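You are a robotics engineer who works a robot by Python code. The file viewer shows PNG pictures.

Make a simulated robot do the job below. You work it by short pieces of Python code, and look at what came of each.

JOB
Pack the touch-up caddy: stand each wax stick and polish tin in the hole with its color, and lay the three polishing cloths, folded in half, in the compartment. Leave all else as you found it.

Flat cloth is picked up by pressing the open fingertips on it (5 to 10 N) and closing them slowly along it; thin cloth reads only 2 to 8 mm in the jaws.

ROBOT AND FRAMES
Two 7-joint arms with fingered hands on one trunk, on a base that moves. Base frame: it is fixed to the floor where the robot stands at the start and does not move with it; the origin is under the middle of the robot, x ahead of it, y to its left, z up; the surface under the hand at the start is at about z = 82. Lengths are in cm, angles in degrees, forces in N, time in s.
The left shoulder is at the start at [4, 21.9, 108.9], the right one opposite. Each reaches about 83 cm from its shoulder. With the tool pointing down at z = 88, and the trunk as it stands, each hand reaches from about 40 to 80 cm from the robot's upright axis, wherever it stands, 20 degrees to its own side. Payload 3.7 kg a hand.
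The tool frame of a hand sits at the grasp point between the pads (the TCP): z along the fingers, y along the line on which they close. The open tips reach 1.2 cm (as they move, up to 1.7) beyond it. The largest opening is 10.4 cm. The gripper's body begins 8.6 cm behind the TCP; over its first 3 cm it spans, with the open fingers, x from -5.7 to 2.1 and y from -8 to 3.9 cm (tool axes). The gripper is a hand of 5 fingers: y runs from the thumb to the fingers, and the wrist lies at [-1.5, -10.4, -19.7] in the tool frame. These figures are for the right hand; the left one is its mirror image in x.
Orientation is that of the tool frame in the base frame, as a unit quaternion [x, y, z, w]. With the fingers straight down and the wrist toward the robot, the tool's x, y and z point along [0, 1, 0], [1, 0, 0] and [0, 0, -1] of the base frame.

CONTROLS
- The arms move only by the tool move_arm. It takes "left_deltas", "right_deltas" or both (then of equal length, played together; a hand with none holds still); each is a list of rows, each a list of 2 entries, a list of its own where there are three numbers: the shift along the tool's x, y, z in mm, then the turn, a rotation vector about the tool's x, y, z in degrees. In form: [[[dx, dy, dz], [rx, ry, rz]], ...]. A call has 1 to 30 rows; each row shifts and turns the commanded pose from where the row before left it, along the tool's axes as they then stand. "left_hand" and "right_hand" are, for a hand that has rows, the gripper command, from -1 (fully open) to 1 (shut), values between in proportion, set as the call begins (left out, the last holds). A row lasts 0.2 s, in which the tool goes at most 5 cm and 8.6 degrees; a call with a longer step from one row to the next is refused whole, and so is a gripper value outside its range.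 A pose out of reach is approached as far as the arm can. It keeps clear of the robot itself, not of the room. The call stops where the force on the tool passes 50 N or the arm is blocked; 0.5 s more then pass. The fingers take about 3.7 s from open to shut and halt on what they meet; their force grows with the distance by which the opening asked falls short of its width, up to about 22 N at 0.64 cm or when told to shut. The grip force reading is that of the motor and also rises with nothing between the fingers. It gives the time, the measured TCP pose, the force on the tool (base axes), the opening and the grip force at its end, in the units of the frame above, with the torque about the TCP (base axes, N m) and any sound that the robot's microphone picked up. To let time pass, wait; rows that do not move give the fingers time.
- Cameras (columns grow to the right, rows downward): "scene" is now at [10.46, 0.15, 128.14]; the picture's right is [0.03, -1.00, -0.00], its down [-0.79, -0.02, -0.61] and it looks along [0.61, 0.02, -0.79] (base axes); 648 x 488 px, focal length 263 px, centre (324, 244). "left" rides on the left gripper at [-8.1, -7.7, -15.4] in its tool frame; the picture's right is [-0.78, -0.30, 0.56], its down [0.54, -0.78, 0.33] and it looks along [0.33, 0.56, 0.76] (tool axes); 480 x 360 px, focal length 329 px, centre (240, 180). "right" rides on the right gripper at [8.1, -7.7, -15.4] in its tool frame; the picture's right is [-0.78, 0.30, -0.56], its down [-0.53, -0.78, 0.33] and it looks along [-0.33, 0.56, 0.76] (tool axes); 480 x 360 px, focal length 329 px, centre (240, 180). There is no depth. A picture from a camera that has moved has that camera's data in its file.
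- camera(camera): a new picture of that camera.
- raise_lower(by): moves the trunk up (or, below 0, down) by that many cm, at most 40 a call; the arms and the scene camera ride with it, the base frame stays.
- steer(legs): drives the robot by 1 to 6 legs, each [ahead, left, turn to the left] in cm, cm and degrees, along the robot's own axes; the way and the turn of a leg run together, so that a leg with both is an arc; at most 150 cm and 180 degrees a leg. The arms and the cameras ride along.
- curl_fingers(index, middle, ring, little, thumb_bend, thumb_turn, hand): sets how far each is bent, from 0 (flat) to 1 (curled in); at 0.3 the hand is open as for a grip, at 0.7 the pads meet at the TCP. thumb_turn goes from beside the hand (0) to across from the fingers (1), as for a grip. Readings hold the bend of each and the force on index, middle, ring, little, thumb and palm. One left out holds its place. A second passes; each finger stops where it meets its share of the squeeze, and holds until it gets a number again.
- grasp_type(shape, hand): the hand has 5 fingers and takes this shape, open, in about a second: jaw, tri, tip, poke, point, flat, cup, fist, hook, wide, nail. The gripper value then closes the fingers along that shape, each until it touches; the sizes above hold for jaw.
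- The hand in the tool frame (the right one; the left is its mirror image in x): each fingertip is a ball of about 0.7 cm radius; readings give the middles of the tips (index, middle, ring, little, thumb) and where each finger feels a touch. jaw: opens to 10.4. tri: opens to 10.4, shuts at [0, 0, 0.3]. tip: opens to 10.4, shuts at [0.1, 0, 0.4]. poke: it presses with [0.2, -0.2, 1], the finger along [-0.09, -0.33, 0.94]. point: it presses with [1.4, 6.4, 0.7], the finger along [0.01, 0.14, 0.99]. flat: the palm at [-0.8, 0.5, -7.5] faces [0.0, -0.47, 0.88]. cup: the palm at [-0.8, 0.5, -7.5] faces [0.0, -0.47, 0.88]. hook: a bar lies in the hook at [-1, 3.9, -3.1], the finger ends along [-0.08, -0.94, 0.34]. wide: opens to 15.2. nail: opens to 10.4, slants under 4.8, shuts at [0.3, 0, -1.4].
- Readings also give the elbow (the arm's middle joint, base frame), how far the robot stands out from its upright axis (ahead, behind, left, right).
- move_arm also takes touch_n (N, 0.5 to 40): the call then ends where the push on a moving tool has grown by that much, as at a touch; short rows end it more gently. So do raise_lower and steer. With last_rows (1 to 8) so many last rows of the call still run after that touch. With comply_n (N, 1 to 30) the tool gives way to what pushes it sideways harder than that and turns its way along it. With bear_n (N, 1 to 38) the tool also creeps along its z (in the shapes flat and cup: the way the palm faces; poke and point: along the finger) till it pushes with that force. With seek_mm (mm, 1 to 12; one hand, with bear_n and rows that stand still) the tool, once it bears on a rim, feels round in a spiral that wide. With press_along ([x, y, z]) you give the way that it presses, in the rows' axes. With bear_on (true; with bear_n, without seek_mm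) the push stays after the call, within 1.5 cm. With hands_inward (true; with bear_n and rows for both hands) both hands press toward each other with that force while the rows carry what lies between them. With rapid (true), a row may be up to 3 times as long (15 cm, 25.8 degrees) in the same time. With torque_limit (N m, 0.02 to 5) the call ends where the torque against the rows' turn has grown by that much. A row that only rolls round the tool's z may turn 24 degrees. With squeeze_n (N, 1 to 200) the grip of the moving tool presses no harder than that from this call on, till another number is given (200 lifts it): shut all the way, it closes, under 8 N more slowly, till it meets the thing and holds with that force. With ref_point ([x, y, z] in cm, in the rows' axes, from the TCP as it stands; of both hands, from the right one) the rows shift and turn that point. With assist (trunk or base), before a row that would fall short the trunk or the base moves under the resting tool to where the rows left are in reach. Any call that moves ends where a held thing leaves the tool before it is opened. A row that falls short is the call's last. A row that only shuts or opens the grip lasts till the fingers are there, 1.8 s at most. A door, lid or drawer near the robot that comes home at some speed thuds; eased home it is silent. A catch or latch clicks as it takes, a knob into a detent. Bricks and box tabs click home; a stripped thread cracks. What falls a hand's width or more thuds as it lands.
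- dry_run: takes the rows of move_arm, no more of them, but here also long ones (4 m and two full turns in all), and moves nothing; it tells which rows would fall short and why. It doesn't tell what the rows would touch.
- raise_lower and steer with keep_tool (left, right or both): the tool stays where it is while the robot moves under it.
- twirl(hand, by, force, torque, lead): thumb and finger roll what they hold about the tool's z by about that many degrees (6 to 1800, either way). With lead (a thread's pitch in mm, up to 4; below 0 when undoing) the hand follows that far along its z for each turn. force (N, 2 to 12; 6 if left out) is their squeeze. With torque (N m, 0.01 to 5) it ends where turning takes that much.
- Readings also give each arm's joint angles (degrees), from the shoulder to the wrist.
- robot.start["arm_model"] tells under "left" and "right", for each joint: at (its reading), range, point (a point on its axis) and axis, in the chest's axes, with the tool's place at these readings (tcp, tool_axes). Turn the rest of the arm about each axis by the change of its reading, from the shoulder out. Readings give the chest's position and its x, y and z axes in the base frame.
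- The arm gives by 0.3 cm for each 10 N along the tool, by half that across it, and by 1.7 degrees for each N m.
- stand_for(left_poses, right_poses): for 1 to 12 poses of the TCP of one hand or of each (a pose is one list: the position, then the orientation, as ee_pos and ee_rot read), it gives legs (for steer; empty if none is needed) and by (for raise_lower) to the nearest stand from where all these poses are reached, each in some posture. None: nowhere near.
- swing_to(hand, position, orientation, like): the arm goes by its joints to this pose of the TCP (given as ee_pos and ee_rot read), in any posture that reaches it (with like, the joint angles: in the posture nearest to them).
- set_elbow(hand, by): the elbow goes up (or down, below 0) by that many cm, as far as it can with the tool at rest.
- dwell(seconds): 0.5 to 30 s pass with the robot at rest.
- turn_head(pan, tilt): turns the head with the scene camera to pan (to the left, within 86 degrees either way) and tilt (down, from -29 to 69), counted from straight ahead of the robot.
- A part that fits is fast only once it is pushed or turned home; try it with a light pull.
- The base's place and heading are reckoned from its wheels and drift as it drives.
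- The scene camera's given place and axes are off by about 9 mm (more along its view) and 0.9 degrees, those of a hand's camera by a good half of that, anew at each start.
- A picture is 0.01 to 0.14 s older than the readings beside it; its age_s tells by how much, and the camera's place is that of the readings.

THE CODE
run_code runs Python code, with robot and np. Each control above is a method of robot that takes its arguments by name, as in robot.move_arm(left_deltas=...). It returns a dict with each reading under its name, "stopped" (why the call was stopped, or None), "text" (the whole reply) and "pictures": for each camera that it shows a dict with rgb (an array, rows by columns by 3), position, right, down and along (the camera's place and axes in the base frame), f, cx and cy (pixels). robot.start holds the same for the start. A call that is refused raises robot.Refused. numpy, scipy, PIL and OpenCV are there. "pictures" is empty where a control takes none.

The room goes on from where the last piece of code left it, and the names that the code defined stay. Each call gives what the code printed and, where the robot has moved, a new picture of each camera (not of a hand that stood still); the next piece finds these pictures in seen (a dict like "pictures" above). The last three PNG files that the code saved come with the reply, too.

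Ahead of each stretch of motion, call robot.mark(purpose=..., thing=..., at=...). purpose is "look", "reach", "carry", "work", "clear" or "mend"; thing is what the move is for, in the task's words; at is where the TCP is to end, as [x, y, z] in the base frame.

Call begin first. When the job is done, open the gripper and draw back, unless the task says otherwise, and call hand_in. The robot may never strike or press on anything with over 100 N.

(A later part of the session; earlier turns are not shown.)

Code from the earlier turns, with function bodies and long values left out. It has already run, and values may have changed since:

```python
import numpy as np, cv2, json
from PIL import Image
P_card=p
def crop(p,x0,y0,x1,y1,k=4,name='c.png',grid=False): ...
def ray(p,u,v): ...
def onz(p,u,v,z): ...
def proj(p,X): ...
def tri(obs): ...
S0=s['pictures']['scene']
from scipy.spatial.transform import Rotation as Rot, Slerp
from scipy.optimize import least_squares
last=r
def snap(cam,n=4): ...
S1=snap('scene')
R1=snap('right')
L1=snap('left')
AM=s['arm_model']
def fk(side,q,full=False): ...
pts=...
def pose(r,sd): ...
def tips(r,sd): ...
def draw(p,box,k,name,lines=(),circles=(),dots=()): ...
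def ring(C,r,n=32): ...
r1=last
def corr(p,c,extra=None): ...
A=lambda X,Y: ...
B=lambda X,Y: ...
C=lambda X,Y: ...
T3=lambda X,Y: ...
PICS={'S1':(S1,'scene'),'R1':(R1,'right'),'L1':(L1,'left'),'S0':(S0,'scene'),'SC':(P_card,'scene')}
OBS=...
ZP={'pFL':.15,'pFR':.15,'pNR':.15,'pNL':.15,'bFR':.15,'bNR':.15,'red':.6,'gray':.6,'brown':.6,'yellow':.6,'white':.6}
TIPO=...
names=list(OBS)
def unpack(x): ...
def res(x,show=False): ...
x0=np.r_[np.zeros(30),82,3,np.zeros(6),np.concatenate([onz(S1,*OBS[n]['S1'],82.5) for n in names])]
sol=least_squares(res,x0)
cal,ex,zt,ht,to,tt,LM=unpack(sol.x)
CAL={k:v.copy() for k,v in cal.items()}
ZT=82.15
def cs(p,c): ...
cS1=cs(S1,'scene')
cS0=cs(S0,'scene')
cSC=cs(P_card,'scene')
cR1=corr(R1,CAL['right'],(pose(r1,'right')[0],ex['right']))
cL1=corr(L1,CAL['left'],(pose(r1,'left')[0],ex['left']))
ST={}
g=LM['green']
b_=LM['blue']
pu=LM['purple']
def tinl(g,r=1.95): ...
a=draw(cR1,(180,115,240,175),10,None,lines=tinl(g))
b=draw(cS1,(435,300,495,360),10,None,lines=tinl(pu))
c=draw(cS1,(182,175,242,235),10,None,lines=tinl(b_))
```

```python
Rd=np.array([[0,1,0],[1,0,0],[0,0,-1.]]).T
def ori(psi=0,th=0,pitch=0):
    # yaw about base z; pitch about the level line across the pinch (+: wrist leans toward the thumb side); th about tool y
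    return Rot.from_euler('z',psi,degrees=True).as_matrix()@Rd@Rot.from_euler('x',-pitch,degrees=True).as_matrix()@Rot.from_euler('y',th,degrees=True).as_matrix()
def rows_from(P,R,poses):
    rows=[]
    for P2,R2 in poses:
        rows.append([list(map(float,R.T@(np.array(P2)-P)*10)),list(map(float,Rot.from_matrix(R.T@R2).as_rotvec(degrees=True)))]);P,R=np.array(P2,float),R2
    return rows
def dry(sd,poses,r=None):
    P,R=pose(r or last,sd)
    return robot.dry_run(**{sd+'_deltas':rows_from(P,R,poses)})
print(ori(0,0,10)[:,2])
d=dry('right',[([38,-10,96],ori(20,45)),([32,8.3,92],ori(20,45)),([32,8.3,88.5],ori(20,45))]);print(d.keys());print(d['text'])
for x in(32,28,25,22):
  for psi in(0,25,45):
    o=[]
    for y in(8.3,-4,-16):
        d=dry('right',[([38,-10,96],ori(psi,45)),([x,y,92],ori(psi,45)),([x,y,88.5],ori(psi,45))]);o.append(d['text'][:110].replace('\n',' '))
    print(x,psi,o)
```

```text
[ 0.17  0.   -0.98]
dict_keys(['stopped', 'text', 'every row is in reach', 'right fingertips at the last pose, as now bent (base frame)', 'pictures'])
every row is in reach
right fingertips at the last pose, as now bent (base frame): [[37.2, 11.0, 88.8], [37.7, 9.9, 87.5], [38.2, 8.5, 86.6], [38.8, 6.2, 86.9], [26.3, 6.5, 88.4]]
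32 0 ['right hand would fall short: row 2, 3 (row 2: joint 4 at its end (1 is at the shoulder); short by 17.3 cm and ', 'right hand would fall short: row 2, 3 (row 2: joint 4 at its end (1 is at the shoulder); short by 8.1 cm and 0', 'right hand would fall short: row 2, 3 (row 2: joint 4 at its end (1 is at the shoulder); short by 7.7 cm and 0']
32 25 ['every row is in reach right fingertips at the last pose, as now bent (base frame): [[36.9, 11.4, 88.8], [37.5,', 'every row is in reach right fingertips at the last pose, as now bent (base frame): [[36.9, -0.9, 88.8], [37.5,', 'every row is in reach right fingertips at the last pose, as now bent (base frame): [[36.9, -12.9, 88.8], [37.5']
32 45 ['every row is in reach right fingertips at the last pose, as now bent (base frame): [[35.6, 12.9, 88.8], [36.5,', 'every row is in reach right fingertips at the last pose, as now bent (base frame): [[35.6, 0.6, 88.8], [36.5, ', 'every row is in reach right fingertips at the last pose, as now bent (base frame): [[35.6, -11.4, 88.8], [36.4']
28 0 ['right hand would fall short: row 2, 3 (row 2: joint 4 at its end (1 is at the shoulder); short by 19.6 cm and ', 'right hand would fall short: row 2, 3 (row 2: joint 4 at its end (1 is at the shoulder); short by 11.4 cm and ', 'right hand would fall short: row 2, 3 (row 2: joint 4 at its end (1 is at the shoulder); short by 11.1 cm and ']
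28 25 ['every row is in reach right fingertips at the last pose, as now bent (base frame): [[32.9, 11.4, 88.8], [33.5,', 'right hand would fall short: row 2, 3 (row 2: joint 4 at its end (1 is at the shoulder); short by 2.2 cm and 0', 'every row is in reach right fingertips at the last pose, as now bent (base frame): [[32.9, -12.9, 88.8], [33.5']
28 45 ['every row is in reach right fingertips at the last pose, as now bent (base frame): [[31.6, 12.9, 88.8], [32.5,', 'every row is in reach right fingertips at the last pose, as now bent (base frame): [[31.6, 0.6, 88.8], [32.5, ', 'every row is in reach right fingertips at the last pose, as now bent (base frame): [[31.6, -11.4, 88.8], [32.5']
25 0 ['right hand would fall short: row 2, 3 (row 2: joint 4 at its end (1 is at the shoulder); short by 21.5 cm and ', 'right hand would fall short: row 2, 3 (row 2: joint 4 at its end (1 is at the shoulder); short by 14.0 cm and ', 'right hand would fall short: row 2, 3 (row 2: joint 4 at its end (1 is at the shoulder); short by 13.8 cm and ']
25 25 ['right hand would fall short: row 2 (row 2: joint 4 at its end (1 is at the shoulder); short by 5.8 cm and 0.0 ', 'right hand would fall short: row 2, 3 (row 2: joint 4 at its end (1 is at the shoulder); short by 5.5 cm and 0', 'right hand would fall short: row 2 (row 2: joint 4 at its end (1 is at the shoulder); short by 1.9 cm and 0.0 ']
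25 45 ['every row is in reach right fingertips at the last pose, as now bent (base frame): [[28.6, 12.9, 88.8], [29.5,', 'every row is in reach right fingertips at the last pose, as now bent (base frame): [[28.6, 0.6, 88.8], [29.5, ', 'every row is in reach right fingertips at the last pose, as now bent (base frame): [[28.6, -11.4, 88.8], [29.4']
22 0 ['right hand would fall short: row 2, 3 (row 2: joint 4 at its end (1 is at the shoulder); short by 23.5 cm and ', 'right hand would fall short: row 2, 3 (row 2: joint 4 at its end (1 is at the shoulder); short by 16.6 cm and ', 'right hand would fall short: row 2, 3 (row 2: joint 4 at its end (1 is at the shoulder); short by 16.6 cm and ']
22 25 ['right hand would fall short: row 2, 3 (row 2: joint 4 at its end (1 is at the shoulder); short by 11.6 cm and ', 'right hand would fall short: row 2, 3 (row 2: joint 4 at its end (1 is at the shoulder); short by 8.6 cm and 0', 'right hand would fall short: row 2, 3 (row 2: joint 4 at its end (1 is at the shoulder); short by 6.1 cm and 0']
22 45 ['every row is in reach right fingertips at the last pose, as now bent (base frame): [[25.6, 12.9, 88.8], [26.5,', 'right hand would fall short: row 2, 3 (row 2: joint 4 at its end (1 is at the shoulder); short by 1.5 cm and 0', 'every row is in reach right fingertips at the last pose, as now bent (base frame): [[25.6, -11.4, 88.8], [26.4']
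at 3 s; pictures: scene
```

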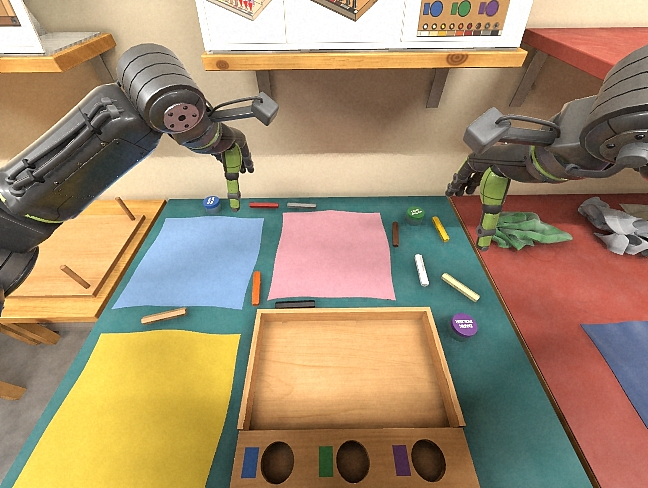

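```python
def ik(sd,P,R,q0,chest,iters=120,elz=None):
    rg=np.array(AM[sd]['range']);q=np.array(q0,float);Pt=np.array(P,float)-chest
    mid=rg.mean(1);half=(rg[:,1]-rg[:,0])/2
    for it in range(iters):
        p,M,pt,ax=fk(sd,q,True)
        e=np.r_[(Pt-p)/30,Rot.from_matrix(R@M.T).as_rotvec()]
        J=np.vstack([np.cross(ax,p-pt).T/30,ax.T])
        Ji=J.T@np.linalg.inv(J@J.T+1e-3*np.eye(6))
        u=(q-mid)/half
        g=-(u**7)*0.25
        if elz is not None:
            Je=np.r_[np.cross(ax[:3],pt[3]-pt[:3])[:,2],0,0,0,0]/30
            g=g+Je*(elz-(pt[3][2]+chest[2]))/30*1.0
        dq=Ji@e+(np.eye(7)-np.linalg.pinv(J)@J)@g*(1 if it<iters-15 else 0)
        n=np.abs(dq).max()
        if n>.25:dq*=.25/n
        q=np.clip(q+np.degrees(dq),rg[:,0],rg[:,1])
    p,M,pt,ax=fk(sd,q,True)
    return q,np.linalg.norm(Pt-p),np.degrees(np.linalg.norm(Rot.from_matrix(R@M.T).as_rotvec())),pt+chest
def show(nm,sd,P,R,chest,q0=None,elz=100):
    q,e,ea,pt=ik(sd,P,R,AM[sd]['at'] if q0 is None else q0,np.array(chest,float),elz=elz)
    print(f"{nm:10s} err {e:.1f} {ea:.1f} q",np.round(q).astype(int),'elbow',np.round(pt[3]),'wrist',np.round(pt[5]));return q
def stick_pick(k,top,al=45,off=1.8):
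    a,b=ST[k]; T,Bm=(a,b) if top==0 else (b,a)
    d=(Bm-T)/np.linalg.norm(Bm-T); c=(a+b)/2
    psi=np.degrees(np.arctan2(d[1],d[0]))+90
    return c-d*(3.75-off),psi
TOP={'white':1,'cream':1,'yellow':1,'tan':0,'orange':1,'red':0,'brown':1,'gray':0,'black':0}
for ch in([-20,0,108.8],[-22,6,108.8],[-22,0,114]):
    print('chest',ch)
    for y in(8.3,-4,-16):
        for psi in(25,40): show(f'pl {y} {psi}','right',[7.5,y,89],ori(psi,45),ch)
    for k in TOP:
        P,psi=stick_pick(k,TOP[k]); show(k+f' {psi:.0f}','right',P,ori(psi,-45),ch)
```

```text
chest [-20, 0, 108.8]
pl 8.3 25  err 0.0 0.0 q [  67   35  -86  140 -145   53  -77] elbow [  9. -39.  99.] wrist [  4. -10. 102.]
pl 8.3 40  err 0.0 0.0 q [  70   37  -85  131 -120   41 -106] elbow [  9. -39. 100.] wrist [  9. -10. 102.]
pl -4 25   err 1.8 2.2 q [  49   66  -66  144 -120   40 -109] elbow [ -4. -50. 100.] wrist [  5. -22. 101.]
pl -4 40   err 0.0 0.0 q [  54   62  -68  137  -92   41 -141] elbow [ -2. -49. 100.] wrist [  9. -22. 102.]
pl -16 25  err 0.0 0.0 q [  91   94 -110  140  -67   30 -166] elbow [-17. -54. 108.] wrist [  4. -34. 102.]
pl -16 40  err 0.0 0.0 q [   0   68   -4  131  -69   62 -171] elbow [-14. -51.  97.] wrist [  9. -34. 102.]
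white 86   err 5.7 84.0 q [  68   48  -72   84  -90   36 -172] elbow [  5. -44. 101.] wrist [ 31. -30. 101.]
cream 132  err 11.2 168.7 q [  81   21  -37    7  -87  103 -172] elbow [ 14. -32. 106.] wrist [ 41. -42. 102.]
yellow 92  err 9.5 143.8 q [  79   20  -38   10  -84   64 -172] elbow [ 14. -31. 105.] wrist [ 42. -40. 101.]
tan 14     err 50.7 38.5 q [  43  -23 -108    2 -128   45 -172] elbow [ 3. -8. 88.] wrist [22.  3. 68.]
orange 97  err 0.0 0.0 q [  97    4 -123   79 -142   14 -164] elbow [ 15. -22. 112.] wrist [26.  1. 98.]
red -1     err 33.9 11.8 q [  81  -23 -105    2 -142   74 -144] elbow [ 12.  -8. 104.] wrist [ 39.   3. 100.]
brown 80   err 6.5 96.5 q [  73   24  -64   46  -90   40 -172] elbow [ 13. -33. 101.] wrist [ 41. -25. 101.]
gray -2    err 23.9 6.0 q [  80  -23 -106    2 -140   69 -147] elbow [ 12.  -8. 103.] wrist [39.  3. 99.]
black 1    err 6.6 6.1 q [  80  -23 -105   33 -139   95 -130] elbow [ 12.  -8. 104.] wrist [29. 15. 97.]
chest [-22, 6, 108.8]
pl 8.3 25  err 0.0 0.0 q [  63   50  -79  141 -133   45  -92] elbow [  2. -39.  99.] wrist [  4. -10. 102.]
pl 8.3 40  err 0.0 0.0 q [  66   49  -79  131 -103   39 -125] elbow [  2. -38. 100.] wrist [  9. -10. 102.]
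pl -4 25   err 0.0 0.0 q [  24   74  -37  141  -96   40 -136] elbow [-13. -46. 100.] wrist [  4. -22. 102.]
pl -4 40   err 0.0 0.0 q [  34   67  -42  131  -77   50 -160] elbow [ -9. -45.  99.] wrist [  9. -22. 102.]
pl -16 25  err 0.2 3.6 q [ 138  106 -146  129  -63   50 -172] elbow [-22. -47. 102.] wrist [  4. -34. 102.]
pl -16 40  err 1.7 25.5 q [  21   89  -34  120  -43   52 -172] elbow [-16. -48. 108.] wrist [ 10. -34. 102.]
white 86   err 7.1 104.9 q [  59   41  -45   67  -89   53 -172] elbow [  4. -36.  97.] wrist [ 32. -31. 102.]
cream 132  err 11.4 165.3 q [  75   30  -37   19  -83   96 -172] elbow [  9. -31. 103.] wrist [ 37. -41. 103.]
yellow 92  err 14.2 140.7 q [  78   25  -39   16  -83   69 -171] elbow [ 11. -28. 104.] wrist [ 39. -36. 104.]
tan 14     err 41.2 38.6 q [  48  -23 -100    2 -120   37 -172] elbow [ 3. -2. 90.] wrist [23.  9. 71.]
orange 97  err 0.0 0.0 q [ 100   11 -127   81 -146    7 -161] elbow [ 13. -20. 113.] wrist [26.  1. 98.]
red -1     err 28.3 7.5 q [  80  -23 -105    2 -142   69 -146] elbow [ 10.  -2. 104.] wrist [37.  9. 99.]
brown 80   err 8.4 132.8 q [  80   15  -41    9  -86   52 -172] elbow [ 13. -23. 105.] wrist [ 41. -29. 102.]
gray -2    err 16.2 14.3 q [  84  -15 -116   21 -130   60 -139] elbow [ 12.  -6. 105.] wrist [36.  9. 99.]
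black 1    err 0.0 0.0 q [  84  -17 -107   47 -137   95 -127] elbow [ 11.  -5. 105.] wrist [25. 20. 98.]
chest [-22, 0, 114]
pl 8.3 25  err 0.0 0.0 q [  53   36  -81  132 -147   49  -89] elbow [  4. -39.  98.] wrist [  4. -10. 102.]
pl 8.3 40  err 0.0 0.0 q [  58   36  -81  124 -119   40 -118] elbow [  5. -39. 100.] wrist [  9. -10. 102.]
pl -4 25   err 0.0 0.0 q [  33   60  -57  138 -122   40 -121] elbow [ -8. -49. 100.] wrist [  4. -22. 102.]
pl -4 40   err 0.0 0.0 q [  40   57  -59  129  -94   43 -150] elbow [ -6. -48. 100.] wrist [  9. -22. 102.]
pl -16 25  err 0.0 0.0 q [ -15   63    1  132  -86   51 -163] elbow [-20. -50.  99.] wrist [  4. -34. 102.]
pl -16 40  err 0.2 3.4 q [   0   54   -5  124  -79   70 -172] elbow [-16. -47.  95.] wrist [  9. -34. 102.]
white 86   err 6.6 97.5 q [  59   40  -60   71  -90   39 -172] elbow [  4. -41. 102.] wrist [ 32. -30. 101.]
cream 132  err 14.2 166.9 q [  66   26  -27   21  -74   98 -172] elbow [  9. -35. 104.] wrist [ 37. -43.  99.]
yellow 92  err 12.6 148.7 q [  76   18  -36    7  -83   64 -172] elbow [ 12. -30. 108.] wrist [ 40. -38. 103.]
tan 14     err 39.9 34.0 q [  72  -23 -115   18 -139   96 -131] elbow [  9.  -8. 104.] wrist [30.  9. 94.]
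orange 97  err 0.0 0.0 q [  90    1 -124   69 -147    9 -162] elbow [ 14. -21. 113.] wrist [26.  1. 98.]
red -1     err 34.8 10.1 q [  76  -23 -105    2 -145   71 -141] elbow [  9.  -8. 107.] wrist [ 36.   3. 101.]
brown 80   err 8.5 132.2 q [  75   10  -41   10  -87   44 -172] elbow [ 13. -26. 107.] wrist [ 41. -29. 102.]
gray -2    err 25.2 5.6 q [  76  -23 -106    2 -143   66 -144] elbow [  9.  -8. 107.] wrist [ 36.   3. 100.]
black 1    err 17.6 15.2 q [  72  -23 -110    9 -140   83 -135] elbow [  9.  -8. 105.] wrist [33.  6. 96.]
at 3 s; pictures: none, as the robot has not moved
```

```python
def toolray(p,r,sd,u,v,x):
    P,R=pose(r,sd);o,d=ray(cs(p,sd),u,v);o=R.T@(o-P);d=R.T@d
    return o+d*(x-o[0])/d[0]
for nm,uv,x in[('PIP',(272,151),1.75),('DIP',(252.4,158.6),1.55),('thIP',(198.4,350),1.0)]: print(nm,toolray(R1,r1,'right',*uv,x))
for nm,uv,x in[('PIP',(207,142.6),-1.75),('DIP',(225,150),-1.55),('thIP',(274.6,324.4),-1.0)]: print(nm,toolray(L1,r1,'left',*uv,x))
def interp(P,R,way,step=3.5,astep=7.0,n=None,ease=True):
    """smooth path through waypoints [(P,R),...]; returns list of poses"""
    Ps=[np.array(P,float)]+[np.array(w[0],float) for w in way];Rs=[R]+[w[1] for w in way]
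    cost=[max(np.linalg.norm(Ps[i+1]-Ps[i])/step,np.degrees(Rot.from_matrix(Rs[i].T@Rs[i+1]).magnitude())/astep,1e-3) for i in range(len(way))]
    T=np.r_[0,np.cumsum(cost)]
    from scipy.interpolate import PchipInterpolator
    f=PchipInterpolator(T,np.array(Ps)) if len(Ps)>2 else (lambda t:Ps[0]+(Ps[1]-Ps[0])*t/T[-1])
    sl=Slerp(T,Rot.from_matrix(np.array(Rs)))
    N=n or max(1,int(np.ceil(T[-1]*(1.12 if ease else 1))))
    while True:
        u=np.arange(1,N+1)/N
        if ease and N>3: u=u-0.35*np.sin(2*np.pi*u)/(2*np.pi)
        out=[(np.array(f(min(t,1)*T[-1])),sl(min(t,1)*T[-1]).as_matrix()) for t in u]
        rw=rows_from(P,R,out)
        if max(np.linalg.norm(x[0]) for x in rw)<49 and max(np.linalg.norm(x[1]) for x in rw)<8.5: return out
        N+=1
def gv(gap): return float(np.clip(1-2*gap/10.4,-1,1))
ch=np.array(last['chest position'])
show('blue','left',[63.5,27.5,84.8],ori(55,-10),ch,elz=103);print(ori(55,-10))
show('blueH','left',[62.5,27,89],ori(55,-10),ch,elz=103)
show('green','right',[58.5,-22.5,84.8],ori(0,0),ch,elz=103)
PL,RL=pose(last,'left');PR,RR=pose(last,'right')
pl=interp(PL,RL,[([58,22.5,92],ori(30,-6)),([62.5,27.2,88.6],ori(55,-10))])
pr=interp(PR,RR,[([52,-22.5,92.5],ori(0)),([58.3,-22.5,88.6],ori(0))],n=len(pl))
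for (p,R),(p2,R2) in zip(pl,pr): print(p,p+R@[1.5,-10.4,-19.7],p+R@[-8.1,-7.7,-15.4],p+R@[-.8,7.4,-1],'|',p2,p2+R2@[-1.5,-10.4,-19.7])
print(robot.dry_run(left_deltas=rows_from(PL,RL,pl),right_deltas=rows_from(PR,RR,pr))['text'])
```

```text
PIP [ 1.75  4.16 -3.69]
DIP [ 1.55  5.   -1.29]
thIP [ 1.   -5.49 -1.6 ]
PIP [-1.75  3.97 -3.88]
DIP [-1.55  4.83 -1.6 ]
thIP [-1.   -5.29 -1.9 ]
blue       err 0.0 0.0 q [ 77  37 -79  79  42 -87 100] elbow [ 30.  39. 103.] wrist [ 53.  22. 104.]
[[-0.81  0.57  0.14]
 [ 0.56  0.82 -0.1 ]
 [-0.17  0.   -0.98]]
blueH      err 0.0 0.0 q [ 78  37 -73  83  41 -94  97] elbow [ 30.  40. 104.] wrist [ 52.  21. 108.]
green      err 0.0 0.0 q [  78   47  -81   95 -127   66 -128] elbow [ 26. -44. 104.] wrist [ 48. -24. 105.]
[53.8  15.95 97.04] [ 43.24  16.82 116.69] [ 46.68   7.42 112.48] [61.24 15.73 98.07] | [ 42.55 -22.43  99.2 ] [ 32.25 -24.14 118.94]
[54.59 17.38 95.92] [ 43.88  17.68 115.51] [ 48.16   8.54 111.49] [62.01 17.83 96.99] | [ 44.06 -22.45  98.06] [ 33.75 -24.12 117.79]
[55.62 19.1  94.58] [ 44.8   18.65 114.1 ] [ 50.1    9.96 110.33] [62.94 20.4  95.67] | [ 46.01 -22.47  96.63] [ 35.68 -24.1  116.35]
[56.89 21.01 93.12] [ 46.04  19.65 112.58] [ 52.48  11.64 109.08] [63.96 23.3  94.22] | [ 48.36 -22.49  94.96] [ 38.   -24.07 114.68]
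[58.28 22.85 91.74] [ 47.5   20.48 111.15] [ 55.05  13.38 107.92] [64.94 26.14 92.83] | [ 50.89 -22.5   93.24] [ 40.51 -24.02 112.94]
[59.63 24.43 90.58] [ 48.96  20.93 109.87] [ 57.44  14.85 106.87] [65.77 28.61 91.7 ] | [ 53.3  -22.5   91.65] [ 42.9  -24.   111.35]
[60.79 25.65 89.69] [ 50.34  21.22 108.91] [ 59.49  16.1  106.09] [66.41 30.51 90.82] | [ 55.35 -22.5   90.37] [ 44.95 -24.   110.07]
[61.73 26.53 89.06] [ 51.51  21.39 108.24] [ 61.1   17.07 105.56] [66.88 31.87 90.2 ] | [ 56.97 -22.5   89.39] [ 46.57 -24.   109.09]
[62.5 27.2 88.6] [ 52.52  21.49 107.74] [ 62.43  17.85 105.17] [67.25 32.91 89.72] | [ 58.3 -22.5  88.6] [ 47.9 -24.  108.3]
every row is in reach
left fingertips at the last pose, as now bent (base frame): [[66.3, 31.6, 88.5], [65.0, 32.6, 88.1], [63.6, 33.7, 88.2], [62.0, 34.5, 89.8], [59.1, 22.4, 88.5]]
right fingertips at the last pose, as now bent (base frame): [[64.0, -21.8, 88.5], [64.1, -23.5, 88.4], [64.1, -25.2, 88.8], [63.9, -26.7, 90.7], [52.3, -22.4, 88.5]]
at 3 s; pictures: scene
```

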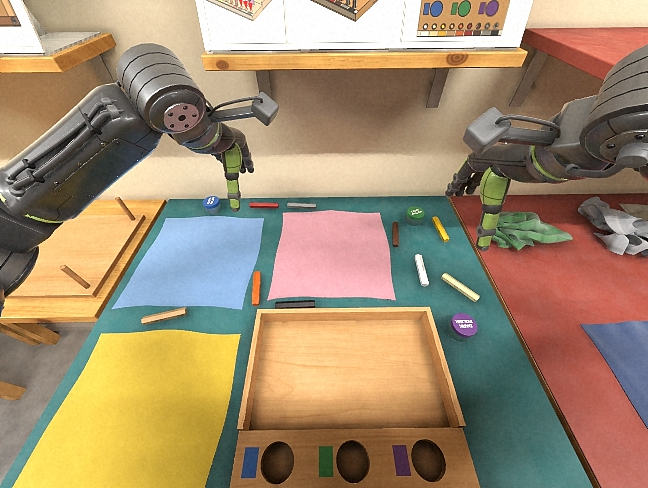

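```python
def brief(r,sides=('left','right')):
    print('t',r['clock'],'stopped',r['stopped'])
    for sd in sides:
        print(sd,r[sd+'_ee_pos'],'F',r[sd+'_contact_force'],'gap',r[sd+'_finger_gap'],'grip',r[sd+'_finger_force'],'ff',r[sd+'_finger forces'],'q',r[sd+'_joint angles'],'el',r[sd+'_elbow'])
        print('   tips',r[sd+'_fingertips'],'bend',r[sd+'_bend'])
def run(left=None,right=None,quiet=False,**kw):
    """left/right: lists of absolute poses, rows counted from the measured pose"""
    global last
    a={}
    for sd,ps in(('left',left),('right',right)):
        if ps is not None: a[sd+'_deltas']=rows_from(*pose(last,sd),ps)
    last=robot.move_arm(**a,**kw)
    if not quiet: brief(last,[sd for sd,ps in(('left',left),('right',right)) if ps is not None])
    return last
robot.mark(purpose="reach",thing="blue and green polish tins",at=[62.5,27.2,88.6])
last=robot.grasp_type(shape='tri',hand='left')
last=robot.grasp_type(shape='tri',hand='right');brief(last)
run(pl,pr,left_hand=gv(6.4),right_hand=gv(6.4))
print(last['text'])
S2=cs(snap('scene'),'scene');R2=cs(snap('right'),'right');L2=cs(snap('left'),'left');r2=last
g=LM['green']-[0,0,.15];b_=LM['blue']-[0,0,.15]
a=draw(R2,(100,100,380,360),3,None,lines=tinl(g),circles=[(t,.7) for t in tips(last,'right')]);b=draw(L2,(100,100,380,360),3,None,lines=tinl(b_),circles=[(t,.7) for t in tips(last,'left')])
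Image.fromarray(np.hstack([b,a])).save('a.png')
```

```text
t 4.7 stopped None
left [53.16, 14.74, 97.99] F [0.0, 0.0, 0.3] gap 10.22 grip 0.0 ff [0.1, 0.1, 0.0, 0.0, 0.0, 0.0] q [78.8, 36.4, -57.9, 106.0, 53.6, -98.6, 55.9] el [30.18, 39.4, 104.71]
   tips [[-0.79, 5.89, 0.33], [0.9, 5.87, 0.46], [2.52, -0.67, -5.49], [3.66, -0.74, -6.15], [-0.01, -6.0, 0.2]] bend [0.31, 0.3, 0.95, 0.96, 0.3, 0.97]
right [41.31, -22.41, 100.15] F [-0.1, 0.0, -0.1] gap 10.22 grip 0.0 ff [0.0, 0.0, 0.1, 0.1, 0.1, 0.0] q [85.3, 61.8, -58.4, 130.8, -107.7, 96.7, -117.4] el [20.51, -49.1, 108.6]
   tips [[0.95, 5.75, 0.31], [-0.9, 5.89, 0.42], [-2.55, -0.73, -5.31], [-3.55, -0.97, -5.71], [0.02, -5.82, 0.21]] bend [0.31, 0.3, 0.94, 0.93, 0.3, 0.97]
t 7.6 stopped None
left [62.51, 27.24, 88.62] F [0.2, -0.1, 0.6] gap 6.36 grip 0.0 ff [0.0, 0.0, 0.0, 0.0, 0.0, 0.0] q [69.9, 35.2, -59.3, 83.5, 32.7, -98.1, 90.9] el [29.6, 38.8, 100.49]
   tips [[-0.9, 3.88, 0.39], [0.92, 3.85, 0.4], [2.52, -0.77, -5.48], [3.62, -0.93, -6.19], [-0.03, -3.97, 0.28]] bend [0.45, 0.46, 0.95, 0.96, 0.46, 0.99]
right [58.24, -22.38, 88.7] F [0.1, 0.0, -0.2] gap 6.38 grip 0.1 ff [0.0, 0.1, 0.0, 0.0, 0.0, 0.0] q [74.6, 46.5, -68.7, 96.8, -127.0, 75.8, -131.8] el [26.52, -43.59, 103.4]
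   tips [[0.88, 3.82, 0.46], [-0.86, 3.9, 0.31], [-2.5, -0.59, -5.46], [-3.6, -0.91, -6.18], [0.02, -4.03, 0.22]] bend [0.45, 0.46, 0.95, 0.96, 0.46, 0.99]
clock: 7.6
left_ee_pos: [62.51, 27.24, 88.62]
left_ee_rot: [0.303, 0.949, -0.027, 0.083]
left_contact_force: [0.2, -0.1, 0.6]
left_ft_torque: [-0.02, 0.06, 0.02]
left_finger_gap: 6.36
left_finger_force: 0.0
left_shape: tri
left_bend: [0.45, 0.46, 0.95, 0.96, 0.46, 0.99]
left_finger forces: [0.0, 0.0, 0.0, 0.0, 0.0, 0.0]
left_fingertips: [[-0.9, 3.88, 0.39], [0.92, 3.85, 0.4], [2.52, -0.77, -5.48], [3.62, -0.93, -6.19], [-0.03, -3.97, 0.28]]
left_joint angles: [69.9, 35.2, -59.3, 83.5, 32.7, -98.1, 90.9]
left_elbow: [29.6, 38.8, 100.49]
right_ee_pos: [58.24, -22.38, 88.7]
right_ee_rot: [0.708, 0.706, -0.002, 0.002]
right_contact_force: [0.1, 0.0, -0.2]
right_ft_torque: [0.01, 0.0, 0.0]
right_finger_gap: 6.38
right_finger_force: 0.1
right_shape: tri
right_bend: [0.45, 0.46, 0.95, 0.96, 0.46, 0.99]
right_finger forces: [0.0, 0.1, 0.0, 0.0, 0.0, 0.0]
right_fingertips: [[0.88, 3.82, 0.46], [-0.86, 3.9, 0.31], [-2.5, -0.59, -5.46], [-3.6, -0.91, -6.18], [0.02, -4.03, 0.22]]
right_joint angles: [74.6, 46.5, -68.7, 96.8, -127.0, 75.8, -131.8]
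right_elbow: [26.52, -43.59, 103.4]
left joints allow a turn about the tool's z of: [150.0, -70.0]
right joints allow a turn about the tool's z of: [130.0, -30.0]
trunk travel left (down, up): [-32.6, 14.6]
robot x, y, heading: [-0.11, 0.34, 0.0]
stands out: [67.0, 39.0, 47.0, 51.0]
chest position: [0.28, 0.0, 108.73]
chest axes: [[1.0, 0.0, -0.0026], [0.0, 1.0, 0.0001], [0.0026, -0.0001, 1.0]]
head pan, tilt: [0.1, 50.0]
at 8 s; pictures: scene, right, left, a.png
```

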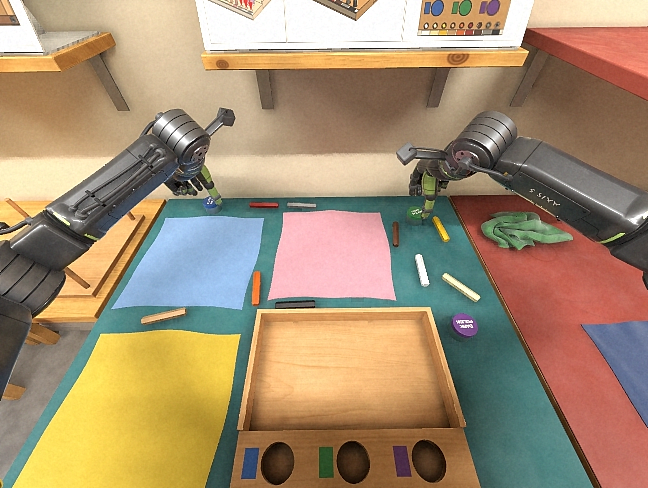

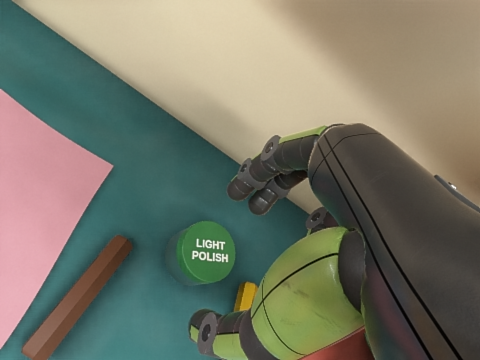

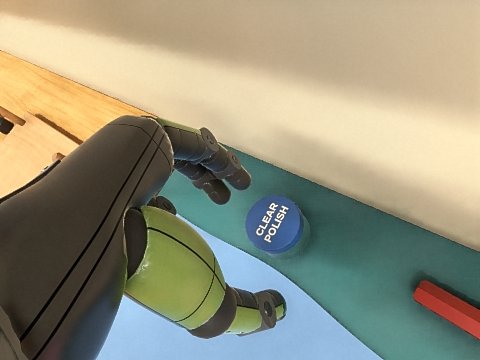

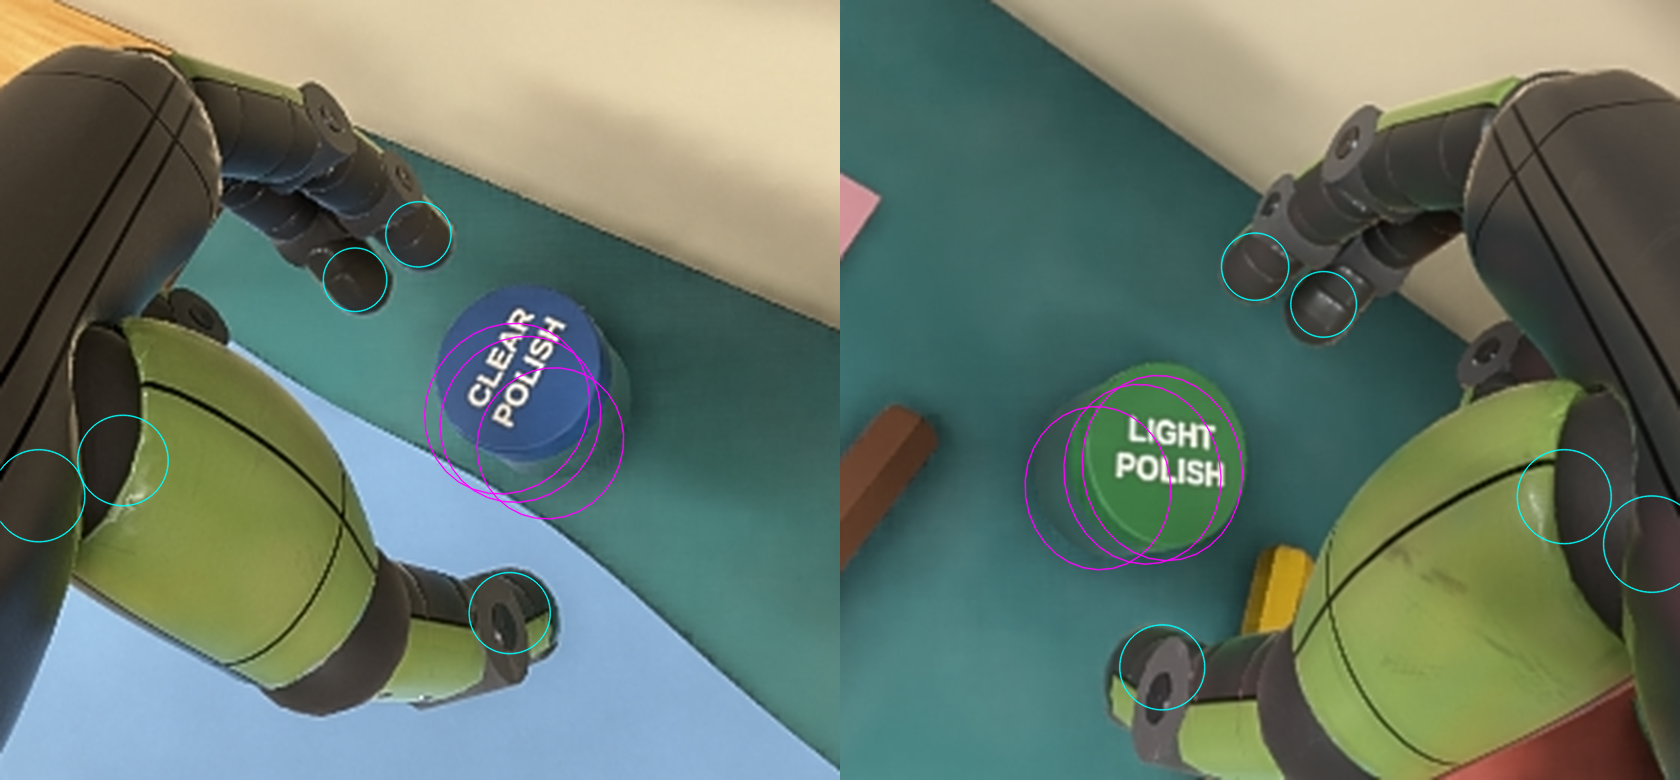

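```python
for z in(84.8,85.1,85.4):
    print(z,onz(L2,273.3,223.3,z),onz(R2,208.7,251.7,z),'| scene',onz(cS1,*A(156,178),z),onz(cS1,*A(1180,234),z),'R1',onz(cs(R1,'right'),*B(665,265),z))
print('pink FR',onz(R2,113.3,166,82.3),LM['pFR'],tri([(R2,113.3,166),(cs(R1,'right'),*B(401,45)),(cS1,*A(1000,240))]))
print('wall L2',onz(L2,220,141.7,ZT),onz(L2,380,209.5,ZT),'R2',onz(R2,150,100,ZT),onz(R2,240,163.5,ZT))
print('red end',onz(L2,420,291,82.75),ST['red'])
print(tri([(R2,208.7,251.7),(cs(R1,'right'),*B(665,265)),(cS1,*A(1180,234))]),tri([(L2,273.3,223.3),(cS1,*A(156,178))]))
g=onz(R2,208.7,251.7,85.15);b_=onz(L2,273.3,223.3,85.15)
a=draw(R2,(150,200,260,310),7,None,lines=tinl(g));b=draw(L2,(225,175,335,285),7,None,lines=tinl(b_))
Image.fromarray(np.hstack([b,a])).save('a.png')
```

```text
84.8 [64.43 27.91 84.8 ] [ 58.92 -22.65  84.8 ] | scene [64.43 27.97 84.8 ] [ 59.24 -22.81  84.8 ] R1 [ 58.81 -22.63  84.8 ]
85.1 [64.4  27.76 85.1 ] [ 58.8  -22.52  85.1 ] | scene [64.06 27.77 85.1 ] [ 58.91 -22.65  85.1 ] R1 [ 58.57 -22.55  85.1 ]
85.4 [64.37 27.61 85.4 ] [ 58.68 -22.39  85.4 ] | scene [63.69 27.57 85.4 ] [ 58.57 -22.49  85.4 ] R1 [ 58.33 -22.47  85.4 ]
pink FR [ 61.9  -14.76  82.3 ] [ 61.81 -14.88  82.32] (array([ 61.87, -14.83,  82.15]), [array([0.1, 1.5]), array([ 0.6, -0.5]), array([-0.4,  0.1])])
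wall L2 [69.13 38.48 82.15] [69.14 22.79 82.15] R2 [ 68.61 -14.3   82.15] [ 68.66 -23.58  82.15]
red end [65.34 18.55 82.75] (array([64.81, 18.68, 82.75]), array([64.72, 11.3 , 82.75]))
(array([ 58.74, -22.56,  85.11]), [array([0.3, 1. ]), array([ 0.6, -1. ]), array([-0.2,  0.4])]) (array([64.43, 27.94, 84.79]), [array([-0.4, -0.2]), array([0.1, 0. ])])
at 8 s; pictures: a.png
```

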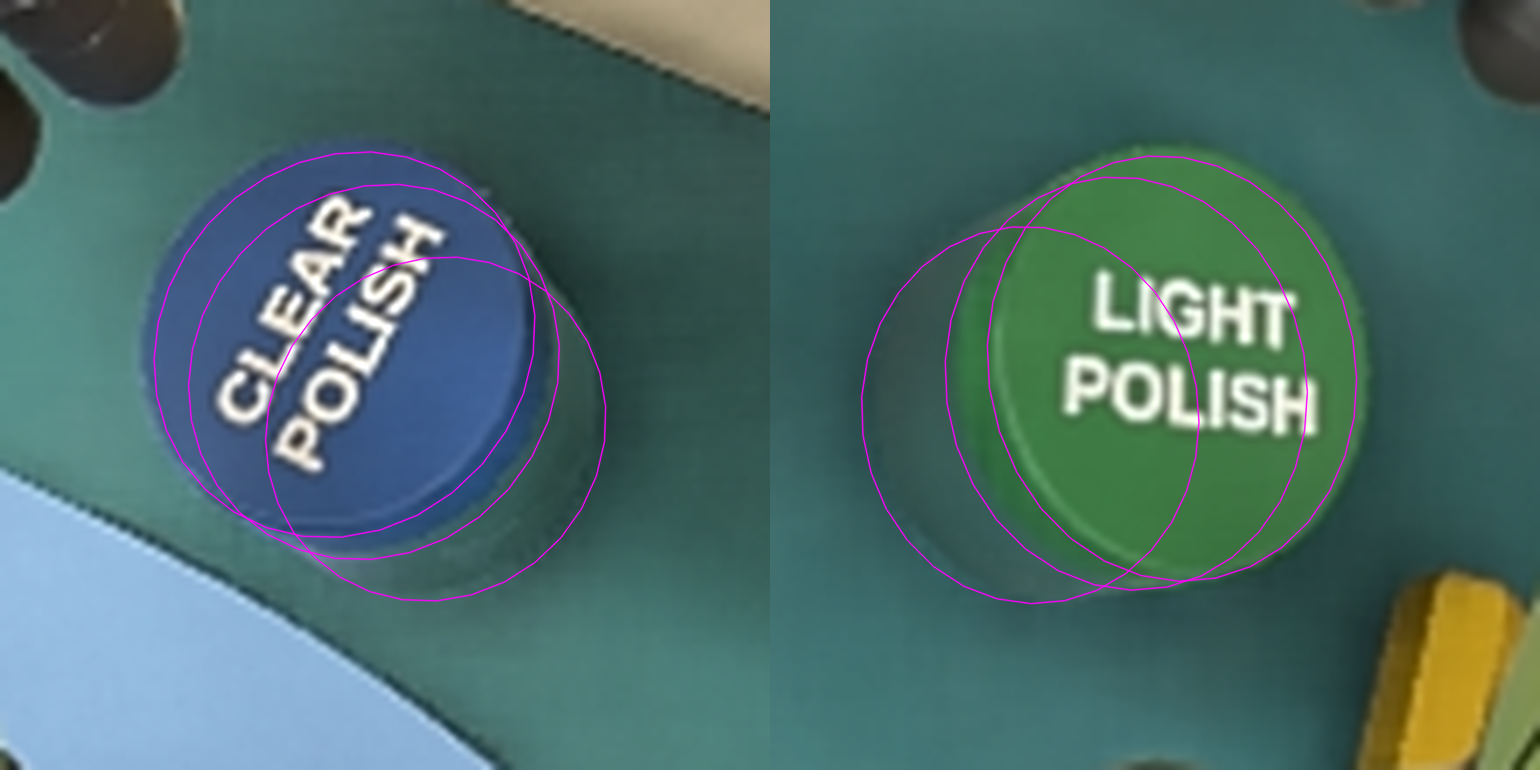

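```python
robot.mark(purpose="reach",thing="blue and green polish tins",at=[64.4,27.9,84.7])
RLg=ori(55,-10);RRg=ori(0)
tl=np.array([64.45,27.9,84.35])-RLg@[0,0.05,0.35];tr=np.array([58.9,-22.65,84.35])-RRg@[0,0.05,0.35]
pl=[(tl+[-.9,-.3,3.0],RLg),(tl+[-.15,0,2.0],RLg),(tl+[0,0,1.0],RLg),(tl+[0,0,.3],RLg),(tl,RLg)]
pr=[(tr+[-.2,0.1,3.0],RRg),(tr+[0,0,2.0],RRg),(tr+[0,0,1.0],RRg),(tr+[0,0,.3],RRg),(tr,RRg)]
run(pl,pr,left_hand=gv(5.6),right_hand=gv(5.6),touch_n=6)
Z=[[0,0,0],[0,0,0]]
if last['stopped'] is None:
    last=robot.move_arm(left_deltas=[Z],right_deltas=[Z],left_hand=1,right_hand=1,squeeze_n=10);brief(last)
```

```text
t 10.8 stopped None
left [64.37, 27.91, 84.83] F [0.4, 0.2, 0.1] gap 5.52 grip 0.1 ff [0.0, 0.0, 0.0, 0.0, 0.0, 0.0] q [67.4, 33.1, -60.1, 76.7, 30.2, -91.9, 90.4] el [29.81, 37.81, 99.2]
   tips [[-0.74, 3.49, 0.41], [0.91, 3.48, 0.37], [2.51, -0.68, -5.51], [3.61, -0.87, -6.18], [0.03, -3.62, 0.22]] bend [0.48, 0.49, 0.95, 0.96, 0.5, 1.0]
right [58.86, -22.67, 84.75] F [0.1, 0.0, -0.1] gap 5.46 grip 0.1 ff [0.0, 0.1, 0.0, 0.0, 0.0, 0.0] q [70.7, 46.2, -70.1, 94.4, -129.6, 70.5, -131.5] el [26.22, -43.5, 101.82]
   tips [[0.79, 3.48, 0.42], [-0.91, 3.45, 0.37], [-2.5, -0.59, -5.46], [-3.58, -0.76, -6.22], [-0.02, -3.51, 0.32]] bend [0.49, 0.49, 0.95, 0.96, 0.5, 1.0]
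t 12.5 stopped None
left [64.36, 27.92, 84.82] F [0.3, 0.0, 0.1] gap 3.58 grip 8.0 ff [3.7, 2.5, 0.0, 0.1, 6.0, 0.0] q [67.4, 33.2, -60.1, 76.8, 30.2, -91.9, 90.4] el [29.81, 37.81, 99.2]
   tips [[-0.92, 2.39, 0.46], [0.96, 2.37, 0.3], [2.39, -0.7, -5.95], [3.58, -0.75, -6.6], [-0.06, -2.65, 0.31]] bend [0.57, 0.57, 0.98, 0.99, 0.55, 1.0]
right [58.86, -22.66, 84.76] F [0.3, -0.2, 0.1] gap 3.33 grip 10.4 ff [5.1, 3.8, 0.0, 0.0, 8.8, 0.1] q [70.7, 46.2, -70.1, 94.4, -129.6, 70.5, -131.4] el [26.22, -43.5, 101.82]
   tips [[0.86, 2.22, 0.4], [-0.93, 2.33, 0.36], [-2.34, -0.72, -5.99], [-3.49, -0.81, -6.51], [0.03, -2.58, 0.25]] bend [0.58, 0.58, 0.98, 0.99, 0.56, 1.0]
at 13 s; pictures: scene, right, left
```

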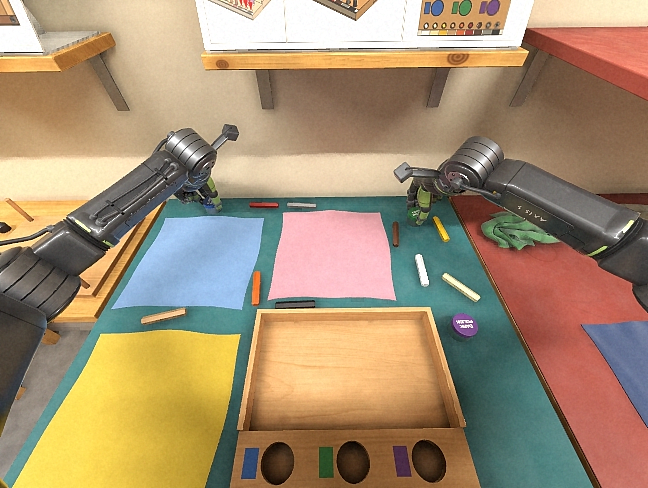

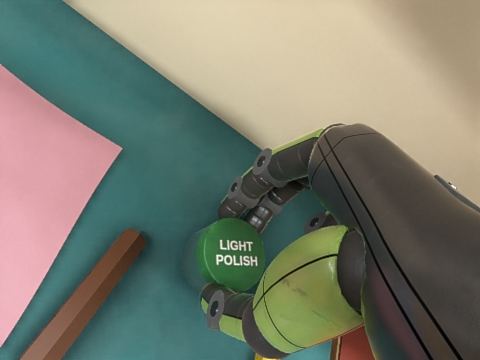

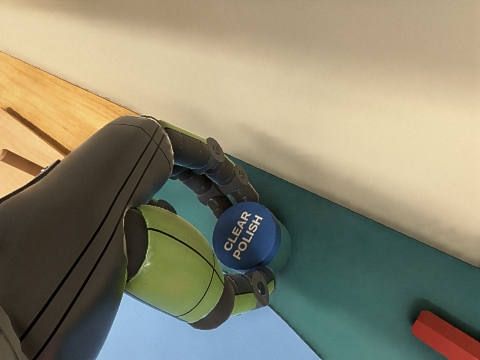

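```python
R3=cs(snap('right'),'right');L3=cs(snap('left'),'left');r3=last
QF=[75,47,-70,95,50,-70,48];QL=[78,36,-58,100,50,-90,56]
def stick_pick_s(sd,k,top,off=1.8):
    a,b=ST[k]; T,Bm=(a,b) if top==0 else (b,a)
    d=(Bm-T)/np.linalg.norm(Bm-T); c=(a+b)/2
    psi=np.degrees(np.arctan2(d[1],d[0]))+(90 if sd=='right' else -90)
    return c-d*(3.75-off),(psi+180)%360-180
for ch in([-23,0,108.8],[-25,0,108.8]):
    print('chest',ch)
    for y in(8.3,2.3,-3.7,-9.7,-15.7):
        for psi in(10,25): show(f'pl {y} {psi}','right',[7.5,y,89],ori(psi,45),ch,QF)
    for y in(-.7,-3.7,-6.7,-12.7,-15.7):
        for psi in(-10,-25): show(f'Lpl {y} {psi}','left',[7.5,y,89],ori(psi,-45),ch,QL)
    for k in('white','cream','yellow','orange','brown'):
        P,psi=stick_pick_s('right',k,1); show(k+f' {psi:.0f}','right',P,ori(psi,-45),ch,QF)
    for k in('tan','black'):
        P,psi=stick_pick_s('left',k,1); show('L'+k+f' {psi:.0f}','left',P,ori(psi,45),ch,QL)
    show('blue','left',[13,5.7,85.5],ori(-30,-10),ch,QL);show('green','right',[13,-3.7,85.5],ori(40,0),ch);show('purple','right',[13,-13.2,85.5],ori(50,0),ch)
```

```text
chest [-23, 0, 108.8]
pl 8.3 10  err 0.0 0.0 q [ 69  31 -90 141  23 -66 122] elbow [  7. -37.  99.] wrist [ -0.  -8. 102.]
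pl 8.3 25  err 0.0 0.0 q [ 69  36 -86 134  40 -48  99] elbow [  6. -39. 100.] wrist [  4. -10. 102.]
pl 2.3 10  err 1.9 2.4 q [ 65  46 -85 144  26 -59 114] elbow [  2. -43.  99.] wrist [  1. -14. 101.]
pl 2.3 25  err 0.0 0.0 q [ 65  50 -80 139  49 -43  86] elbow [  1. -45. 100.] wrist [  4. -16. 102.]
pl -3.7 10 err 4.2 5.1 q [ 53  63 -72 144  36 -49 100] elbow [ -6. -49. 100.] wrist [  2. -21. 101.]
pl -3.7 25 err 0.0 0.0 q [ 54  63 -68 140  64 -40  67] elbow [ -6. -49. 100.] wrist [  4. -22. 102.]
pl -9.7 10 err 3.5 4.2 q [ 18  74 -35 144  54 -41  77] elbow [-14. -52. 100.] wrist [  1. -27. 101.]
pl -9.7 25 err 0.0 0.0 q [ 29  72 -41 139  84 -40  44] elbow [-13. -52. 100.] wrist [  4. -28. 102.]
pl -15.7 10 err 0.0 0.0 q [ 77  93 -97 144  76 -22  56] elbow [-19. -54. 109.] wrist [ -0. -32. 102.]
pl -15.7 25 err 0.0 0.0 q [ -7  76  -3 135 103 -44  23] elbow [-18. -53. 101.] wrist [  4. -34. 102.]
Lpl -0.7 -10 err 2.7 3.4 q [ 63  51 -83 144  28 -56 111] elbow [ 0. 45. 99.] wrist [  1.  16. 101.]
Lpl -0.7 -25 err 0.0 0.0 q [ 63  53 -78 139  52 -42  82] elbow [ -1.  46. 100.] wrist [  4.  17. 102.]
Lpl -3.7 -10 err 1.0 1.2 q [ 67  42 -87 144  25 -61 116] elbow [ 4. 42. 99.] wrist [  0.  13. 102.]
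Lpl -3.7 -25 err 0.0 0.0 q [ 66  46 -82 138  46 -45  90] elbow [  2.  44. 100.] wrist [  4.  14. 102.]
Lpl -6.7 -10 err 0.0 0.0 q [ 69  35 -89 142  24 -65 120] elbow [ 6. 38. 99.] wrist [ -0.  10. 102.]
Lpl -6.7 -25 err 0.0 0.0 q [ 69  39 -85 136  42 -47  96] elbow [  5.  41. 100.] wrist [  4.  11. 102.]
Lpl -12.7 -10 err 0.0 0.0 q [ 71  21 -91 135  22 -70 125] elbow [ 9. 31. 99.] wrist [ -0.   4. 102.]
Lpl -12.7 -25 err 0.0 0.0 q [ 71  26 -88 130  37 -51 104] elbow [  9.  34. 100.] wrist [  4.   5. 102.]
Lpl -15.7 -10 err 0.0 0.0 q [ 71  15 -91 131  22 -71 126] elbow [10. 28. 99.] wrist [ -0.   1. 102.]
Lpl -15.7 -25 err 0.0 0.0 q [ 72  20 -89 126  36 -53 107] elbow [ 10.  31. 100.] wrist [  4.   2. 102.]
white 86   err 0.0 0.0 q [ 65  46 -71  80  92 -34 -82] elbow [  2. -44. 100.] wrist [ 28. -30.  98.]
cream 132  err 0.0 0.0 q [  68   32  -43   28  106  -98 -156] elbow [  7. -38. 100.] wrist [ 35. -45.  98.]
yellow 92  err 2.8 0.5 q [  78   16  -44    2  103  -63 -142] elbow [ 11. -29. 104.] wrist [ 39. -38.  98.]
orange 97  err 0.0 0.0 q [ 73   8 -85  70  59 -33 -42] elbow [ 11. -24. 100.] wrist [26.  1. 98.]
brown 80   err 0.0 0.0 q [ 70  23 -65  44  92 -37 -92] elbow [  9. -32. 100.] wrist [ 38. -25.  98.]
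Ltan 14    err 0.0 0.0 q [  75   27  -88   81   25 -104   49] elbow [  9.  35. 101.] wrist [27. 12. 98.]
Lblack 1   err 0.0 0.0 q [  75   -9  -88   54   22 -101   45] elbow [ 11.  15. 101.] wrist [ 26. -10.  98.]
blue       err 0.0 0.0 q [ 66  47 -75 136  51 -72  61] elbow [  2.  44. 100.] wrist [  6.  15. 105.]
green      err 0.0 0.0 q [  71   40  -79  134 -131   76 -126] elbow [  5. -41. 101.] wrist [  6. -12. 105.]
purple     err 0.0 0.0 q [  63   62  -68  136 -114   62 -157] elbow [ -4. -49. 102.] wrist [  7. -22. 105.]
chest [-25, 0, 108.8]
pl 8.3 10  err 0.0 0.0 q [ 69  32 -88 137  26 -63 119] elbow [  5. -37.  99.] wrist [ -0.  -8. 102.]
pl 8.3 25  err 0.0 0.0 q [ 69  36 -85 131  44 -46  94] elbow [  4. -39. 100.] wrist [  4. -10. 102.]
pl 2.3 10  err 0.0 0.0 q [ 65  47 -84 143  30 -56 111] elbow [  0. -44.  99.] wrist [ -0. -14. 102.]
pl 2.3 25  err 0.0 0.0 q [ 65  49 -79 135  54 -42  82] elbow [ -1. -45. 100.] wrist [  4. -16. 102.]
pl -3.7 10 err 1.0 1.2 q [ 55  61 -72 144  39 -47  97] elbow [ -7. -49. 100.] wrist [  0. -20. 102.]
pl -3.7 25 err 0.0 0.0 q [ 55  61 -68 136  68 -39  64] elbow [ -7. -49. 100.] wrist [  4. -22. 102.]
pl -9.7 10 err 0.3 0.4 q [ 28  72 -42 144  57 -41  75] elbow [-15. -52. 100.] wrist [ -0. -26. 102.]
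pl -9.7 25 err 0.0 0.0 q [ 36  70 -46 135  87 -41  42] elbow [-13. -51. 100.] wrist [  4. -28. 102.]
pl -15.7 10 err 0.0 0.0 q [ 44  90 -63 141  78 -23  56] elbow [-19. -54. 108.] wrist [ -0. -32. 102.]
pl -15.7 25 err 0.0 0.0 q [  5  74 -13 131 102 -46  23] elbow [-18. -52. 100.] wrist [  4. -34. 102.]
Lpl -0.7 -10 err 0.0 0.0 q [ 64  50 -82 144  32 -54 108] elbow [-2. 45. 99.] wrist [ -0.  16. 102.]
Lpl -0.7 -25 err 0.0 0.0 q [ 63  52 -77 135  57 -41  78] elbow [ -2.  46. 100.] wrist [  4.  17. 102.]
Lpl -3.7 -10 err 0.0 0.0 q [ 67  43 -85 142  28 -58 113] elbow [ 2. 42. 99.] wrist [ -0.  13. 102.]
Lpl -3.7 -25 err 0.0 0.0 q [ 66  46 -81 134  51 -43  86] elbow [  1.  43. 100.] wrist [  4.  14. 102.]
Lpl -6.7 -10 err 0.0 0.0 q [ 69  36 -87 139  26 -61 117] elbow [ 4. 39. 99.] wrist [ -0.  10. 102.]
Lpl -6.7 -25 err 0.0 0.0 q [ 69  39 -84 132  46 -45  92] elbow [  3.  41. 100.] wrist [  4.  11. 102.]
Lpl -12.7 -10 err 0.0 0.0 q [ 71  22 -89 132  25 -66 122] elbow [ 7. 32. 99.] wrist [ -0.   4. 102.]
Lpl -12.7 -25 err 0.0 0.0 q [ 71  27 -87 126  41 -49 100] elbow [  7.  34. 100.] wrist [  4.   5. 102.]
Lpl -15.7 -10 err 0.0 0.0 q [ 72  16 -90 128  24 -68 123] elbow [ 8. 29. 99.] wrist [ -0.   1. 102.]
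Lpl -15.7 -25 err 0.0 0.0 q [ 72  21 -87 122  39 -50 103] elbow [  8.  31. 100.] wrist [  4.   2. 102.]
white 86   err 0.0 0.0 q [ 66  43 -71  73  96 -35 -87] elbow [  1. -42. 100.] wrist [ 28. -30.  98.]
cream 132  err 0.9 0.3 q [  78   23  -41    2   97 -101 -168] elbow [  8. -33. 104.] wrist [ 34. -45.  98.]
yellow 92  err 4.9 0.5 q [  73   21  -48   19  104  -59 -133] elbow [  8. -32. 101.] wrist [ 37. -37.  98.]
orange 97  err 0.0 0.0 q [ 73   5 -83  64  66 -32 -51] elbow [  9. -23. 100.] wrist [26.  1. 98.]
brown 80   err 0.0 0.0 q [  71   15  -53   30   89  -42 -103] elbow [  9. -28. 100.] wrist [ 38. -25.  98.]
Ltan 14    err 0.0 0.0 q [  74   25  -86   75   24 -101   46] elbow [  7.  33. 101.] wrist [27. 12. 98.]
Lblack 1   err 0.0 0.0 q [ 74 -12 -85  45  18 -96  41] elbow [  8.  14. 101.] wrist [ 26. -10.  98.]
blue       err 0.0 0.0 q [ 67  46 -74 132  53 -70  58] elbow [  0.  44. 100.] wrist [  6.  15. 105.]
green      err 0.0 0.0 q [  72   39  -79  130 -129   74 -129] elbow [  3. -41. 101.] wrist [  6. -12. 105.]
purple     err 0.0 0.0 q [  65   60  -70  131 -113   62 -159] elbow [ -5. -48. 102.] wrist [  7. -22. 105.]
at 13 s; pictures: none, as the robot has not moved
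```

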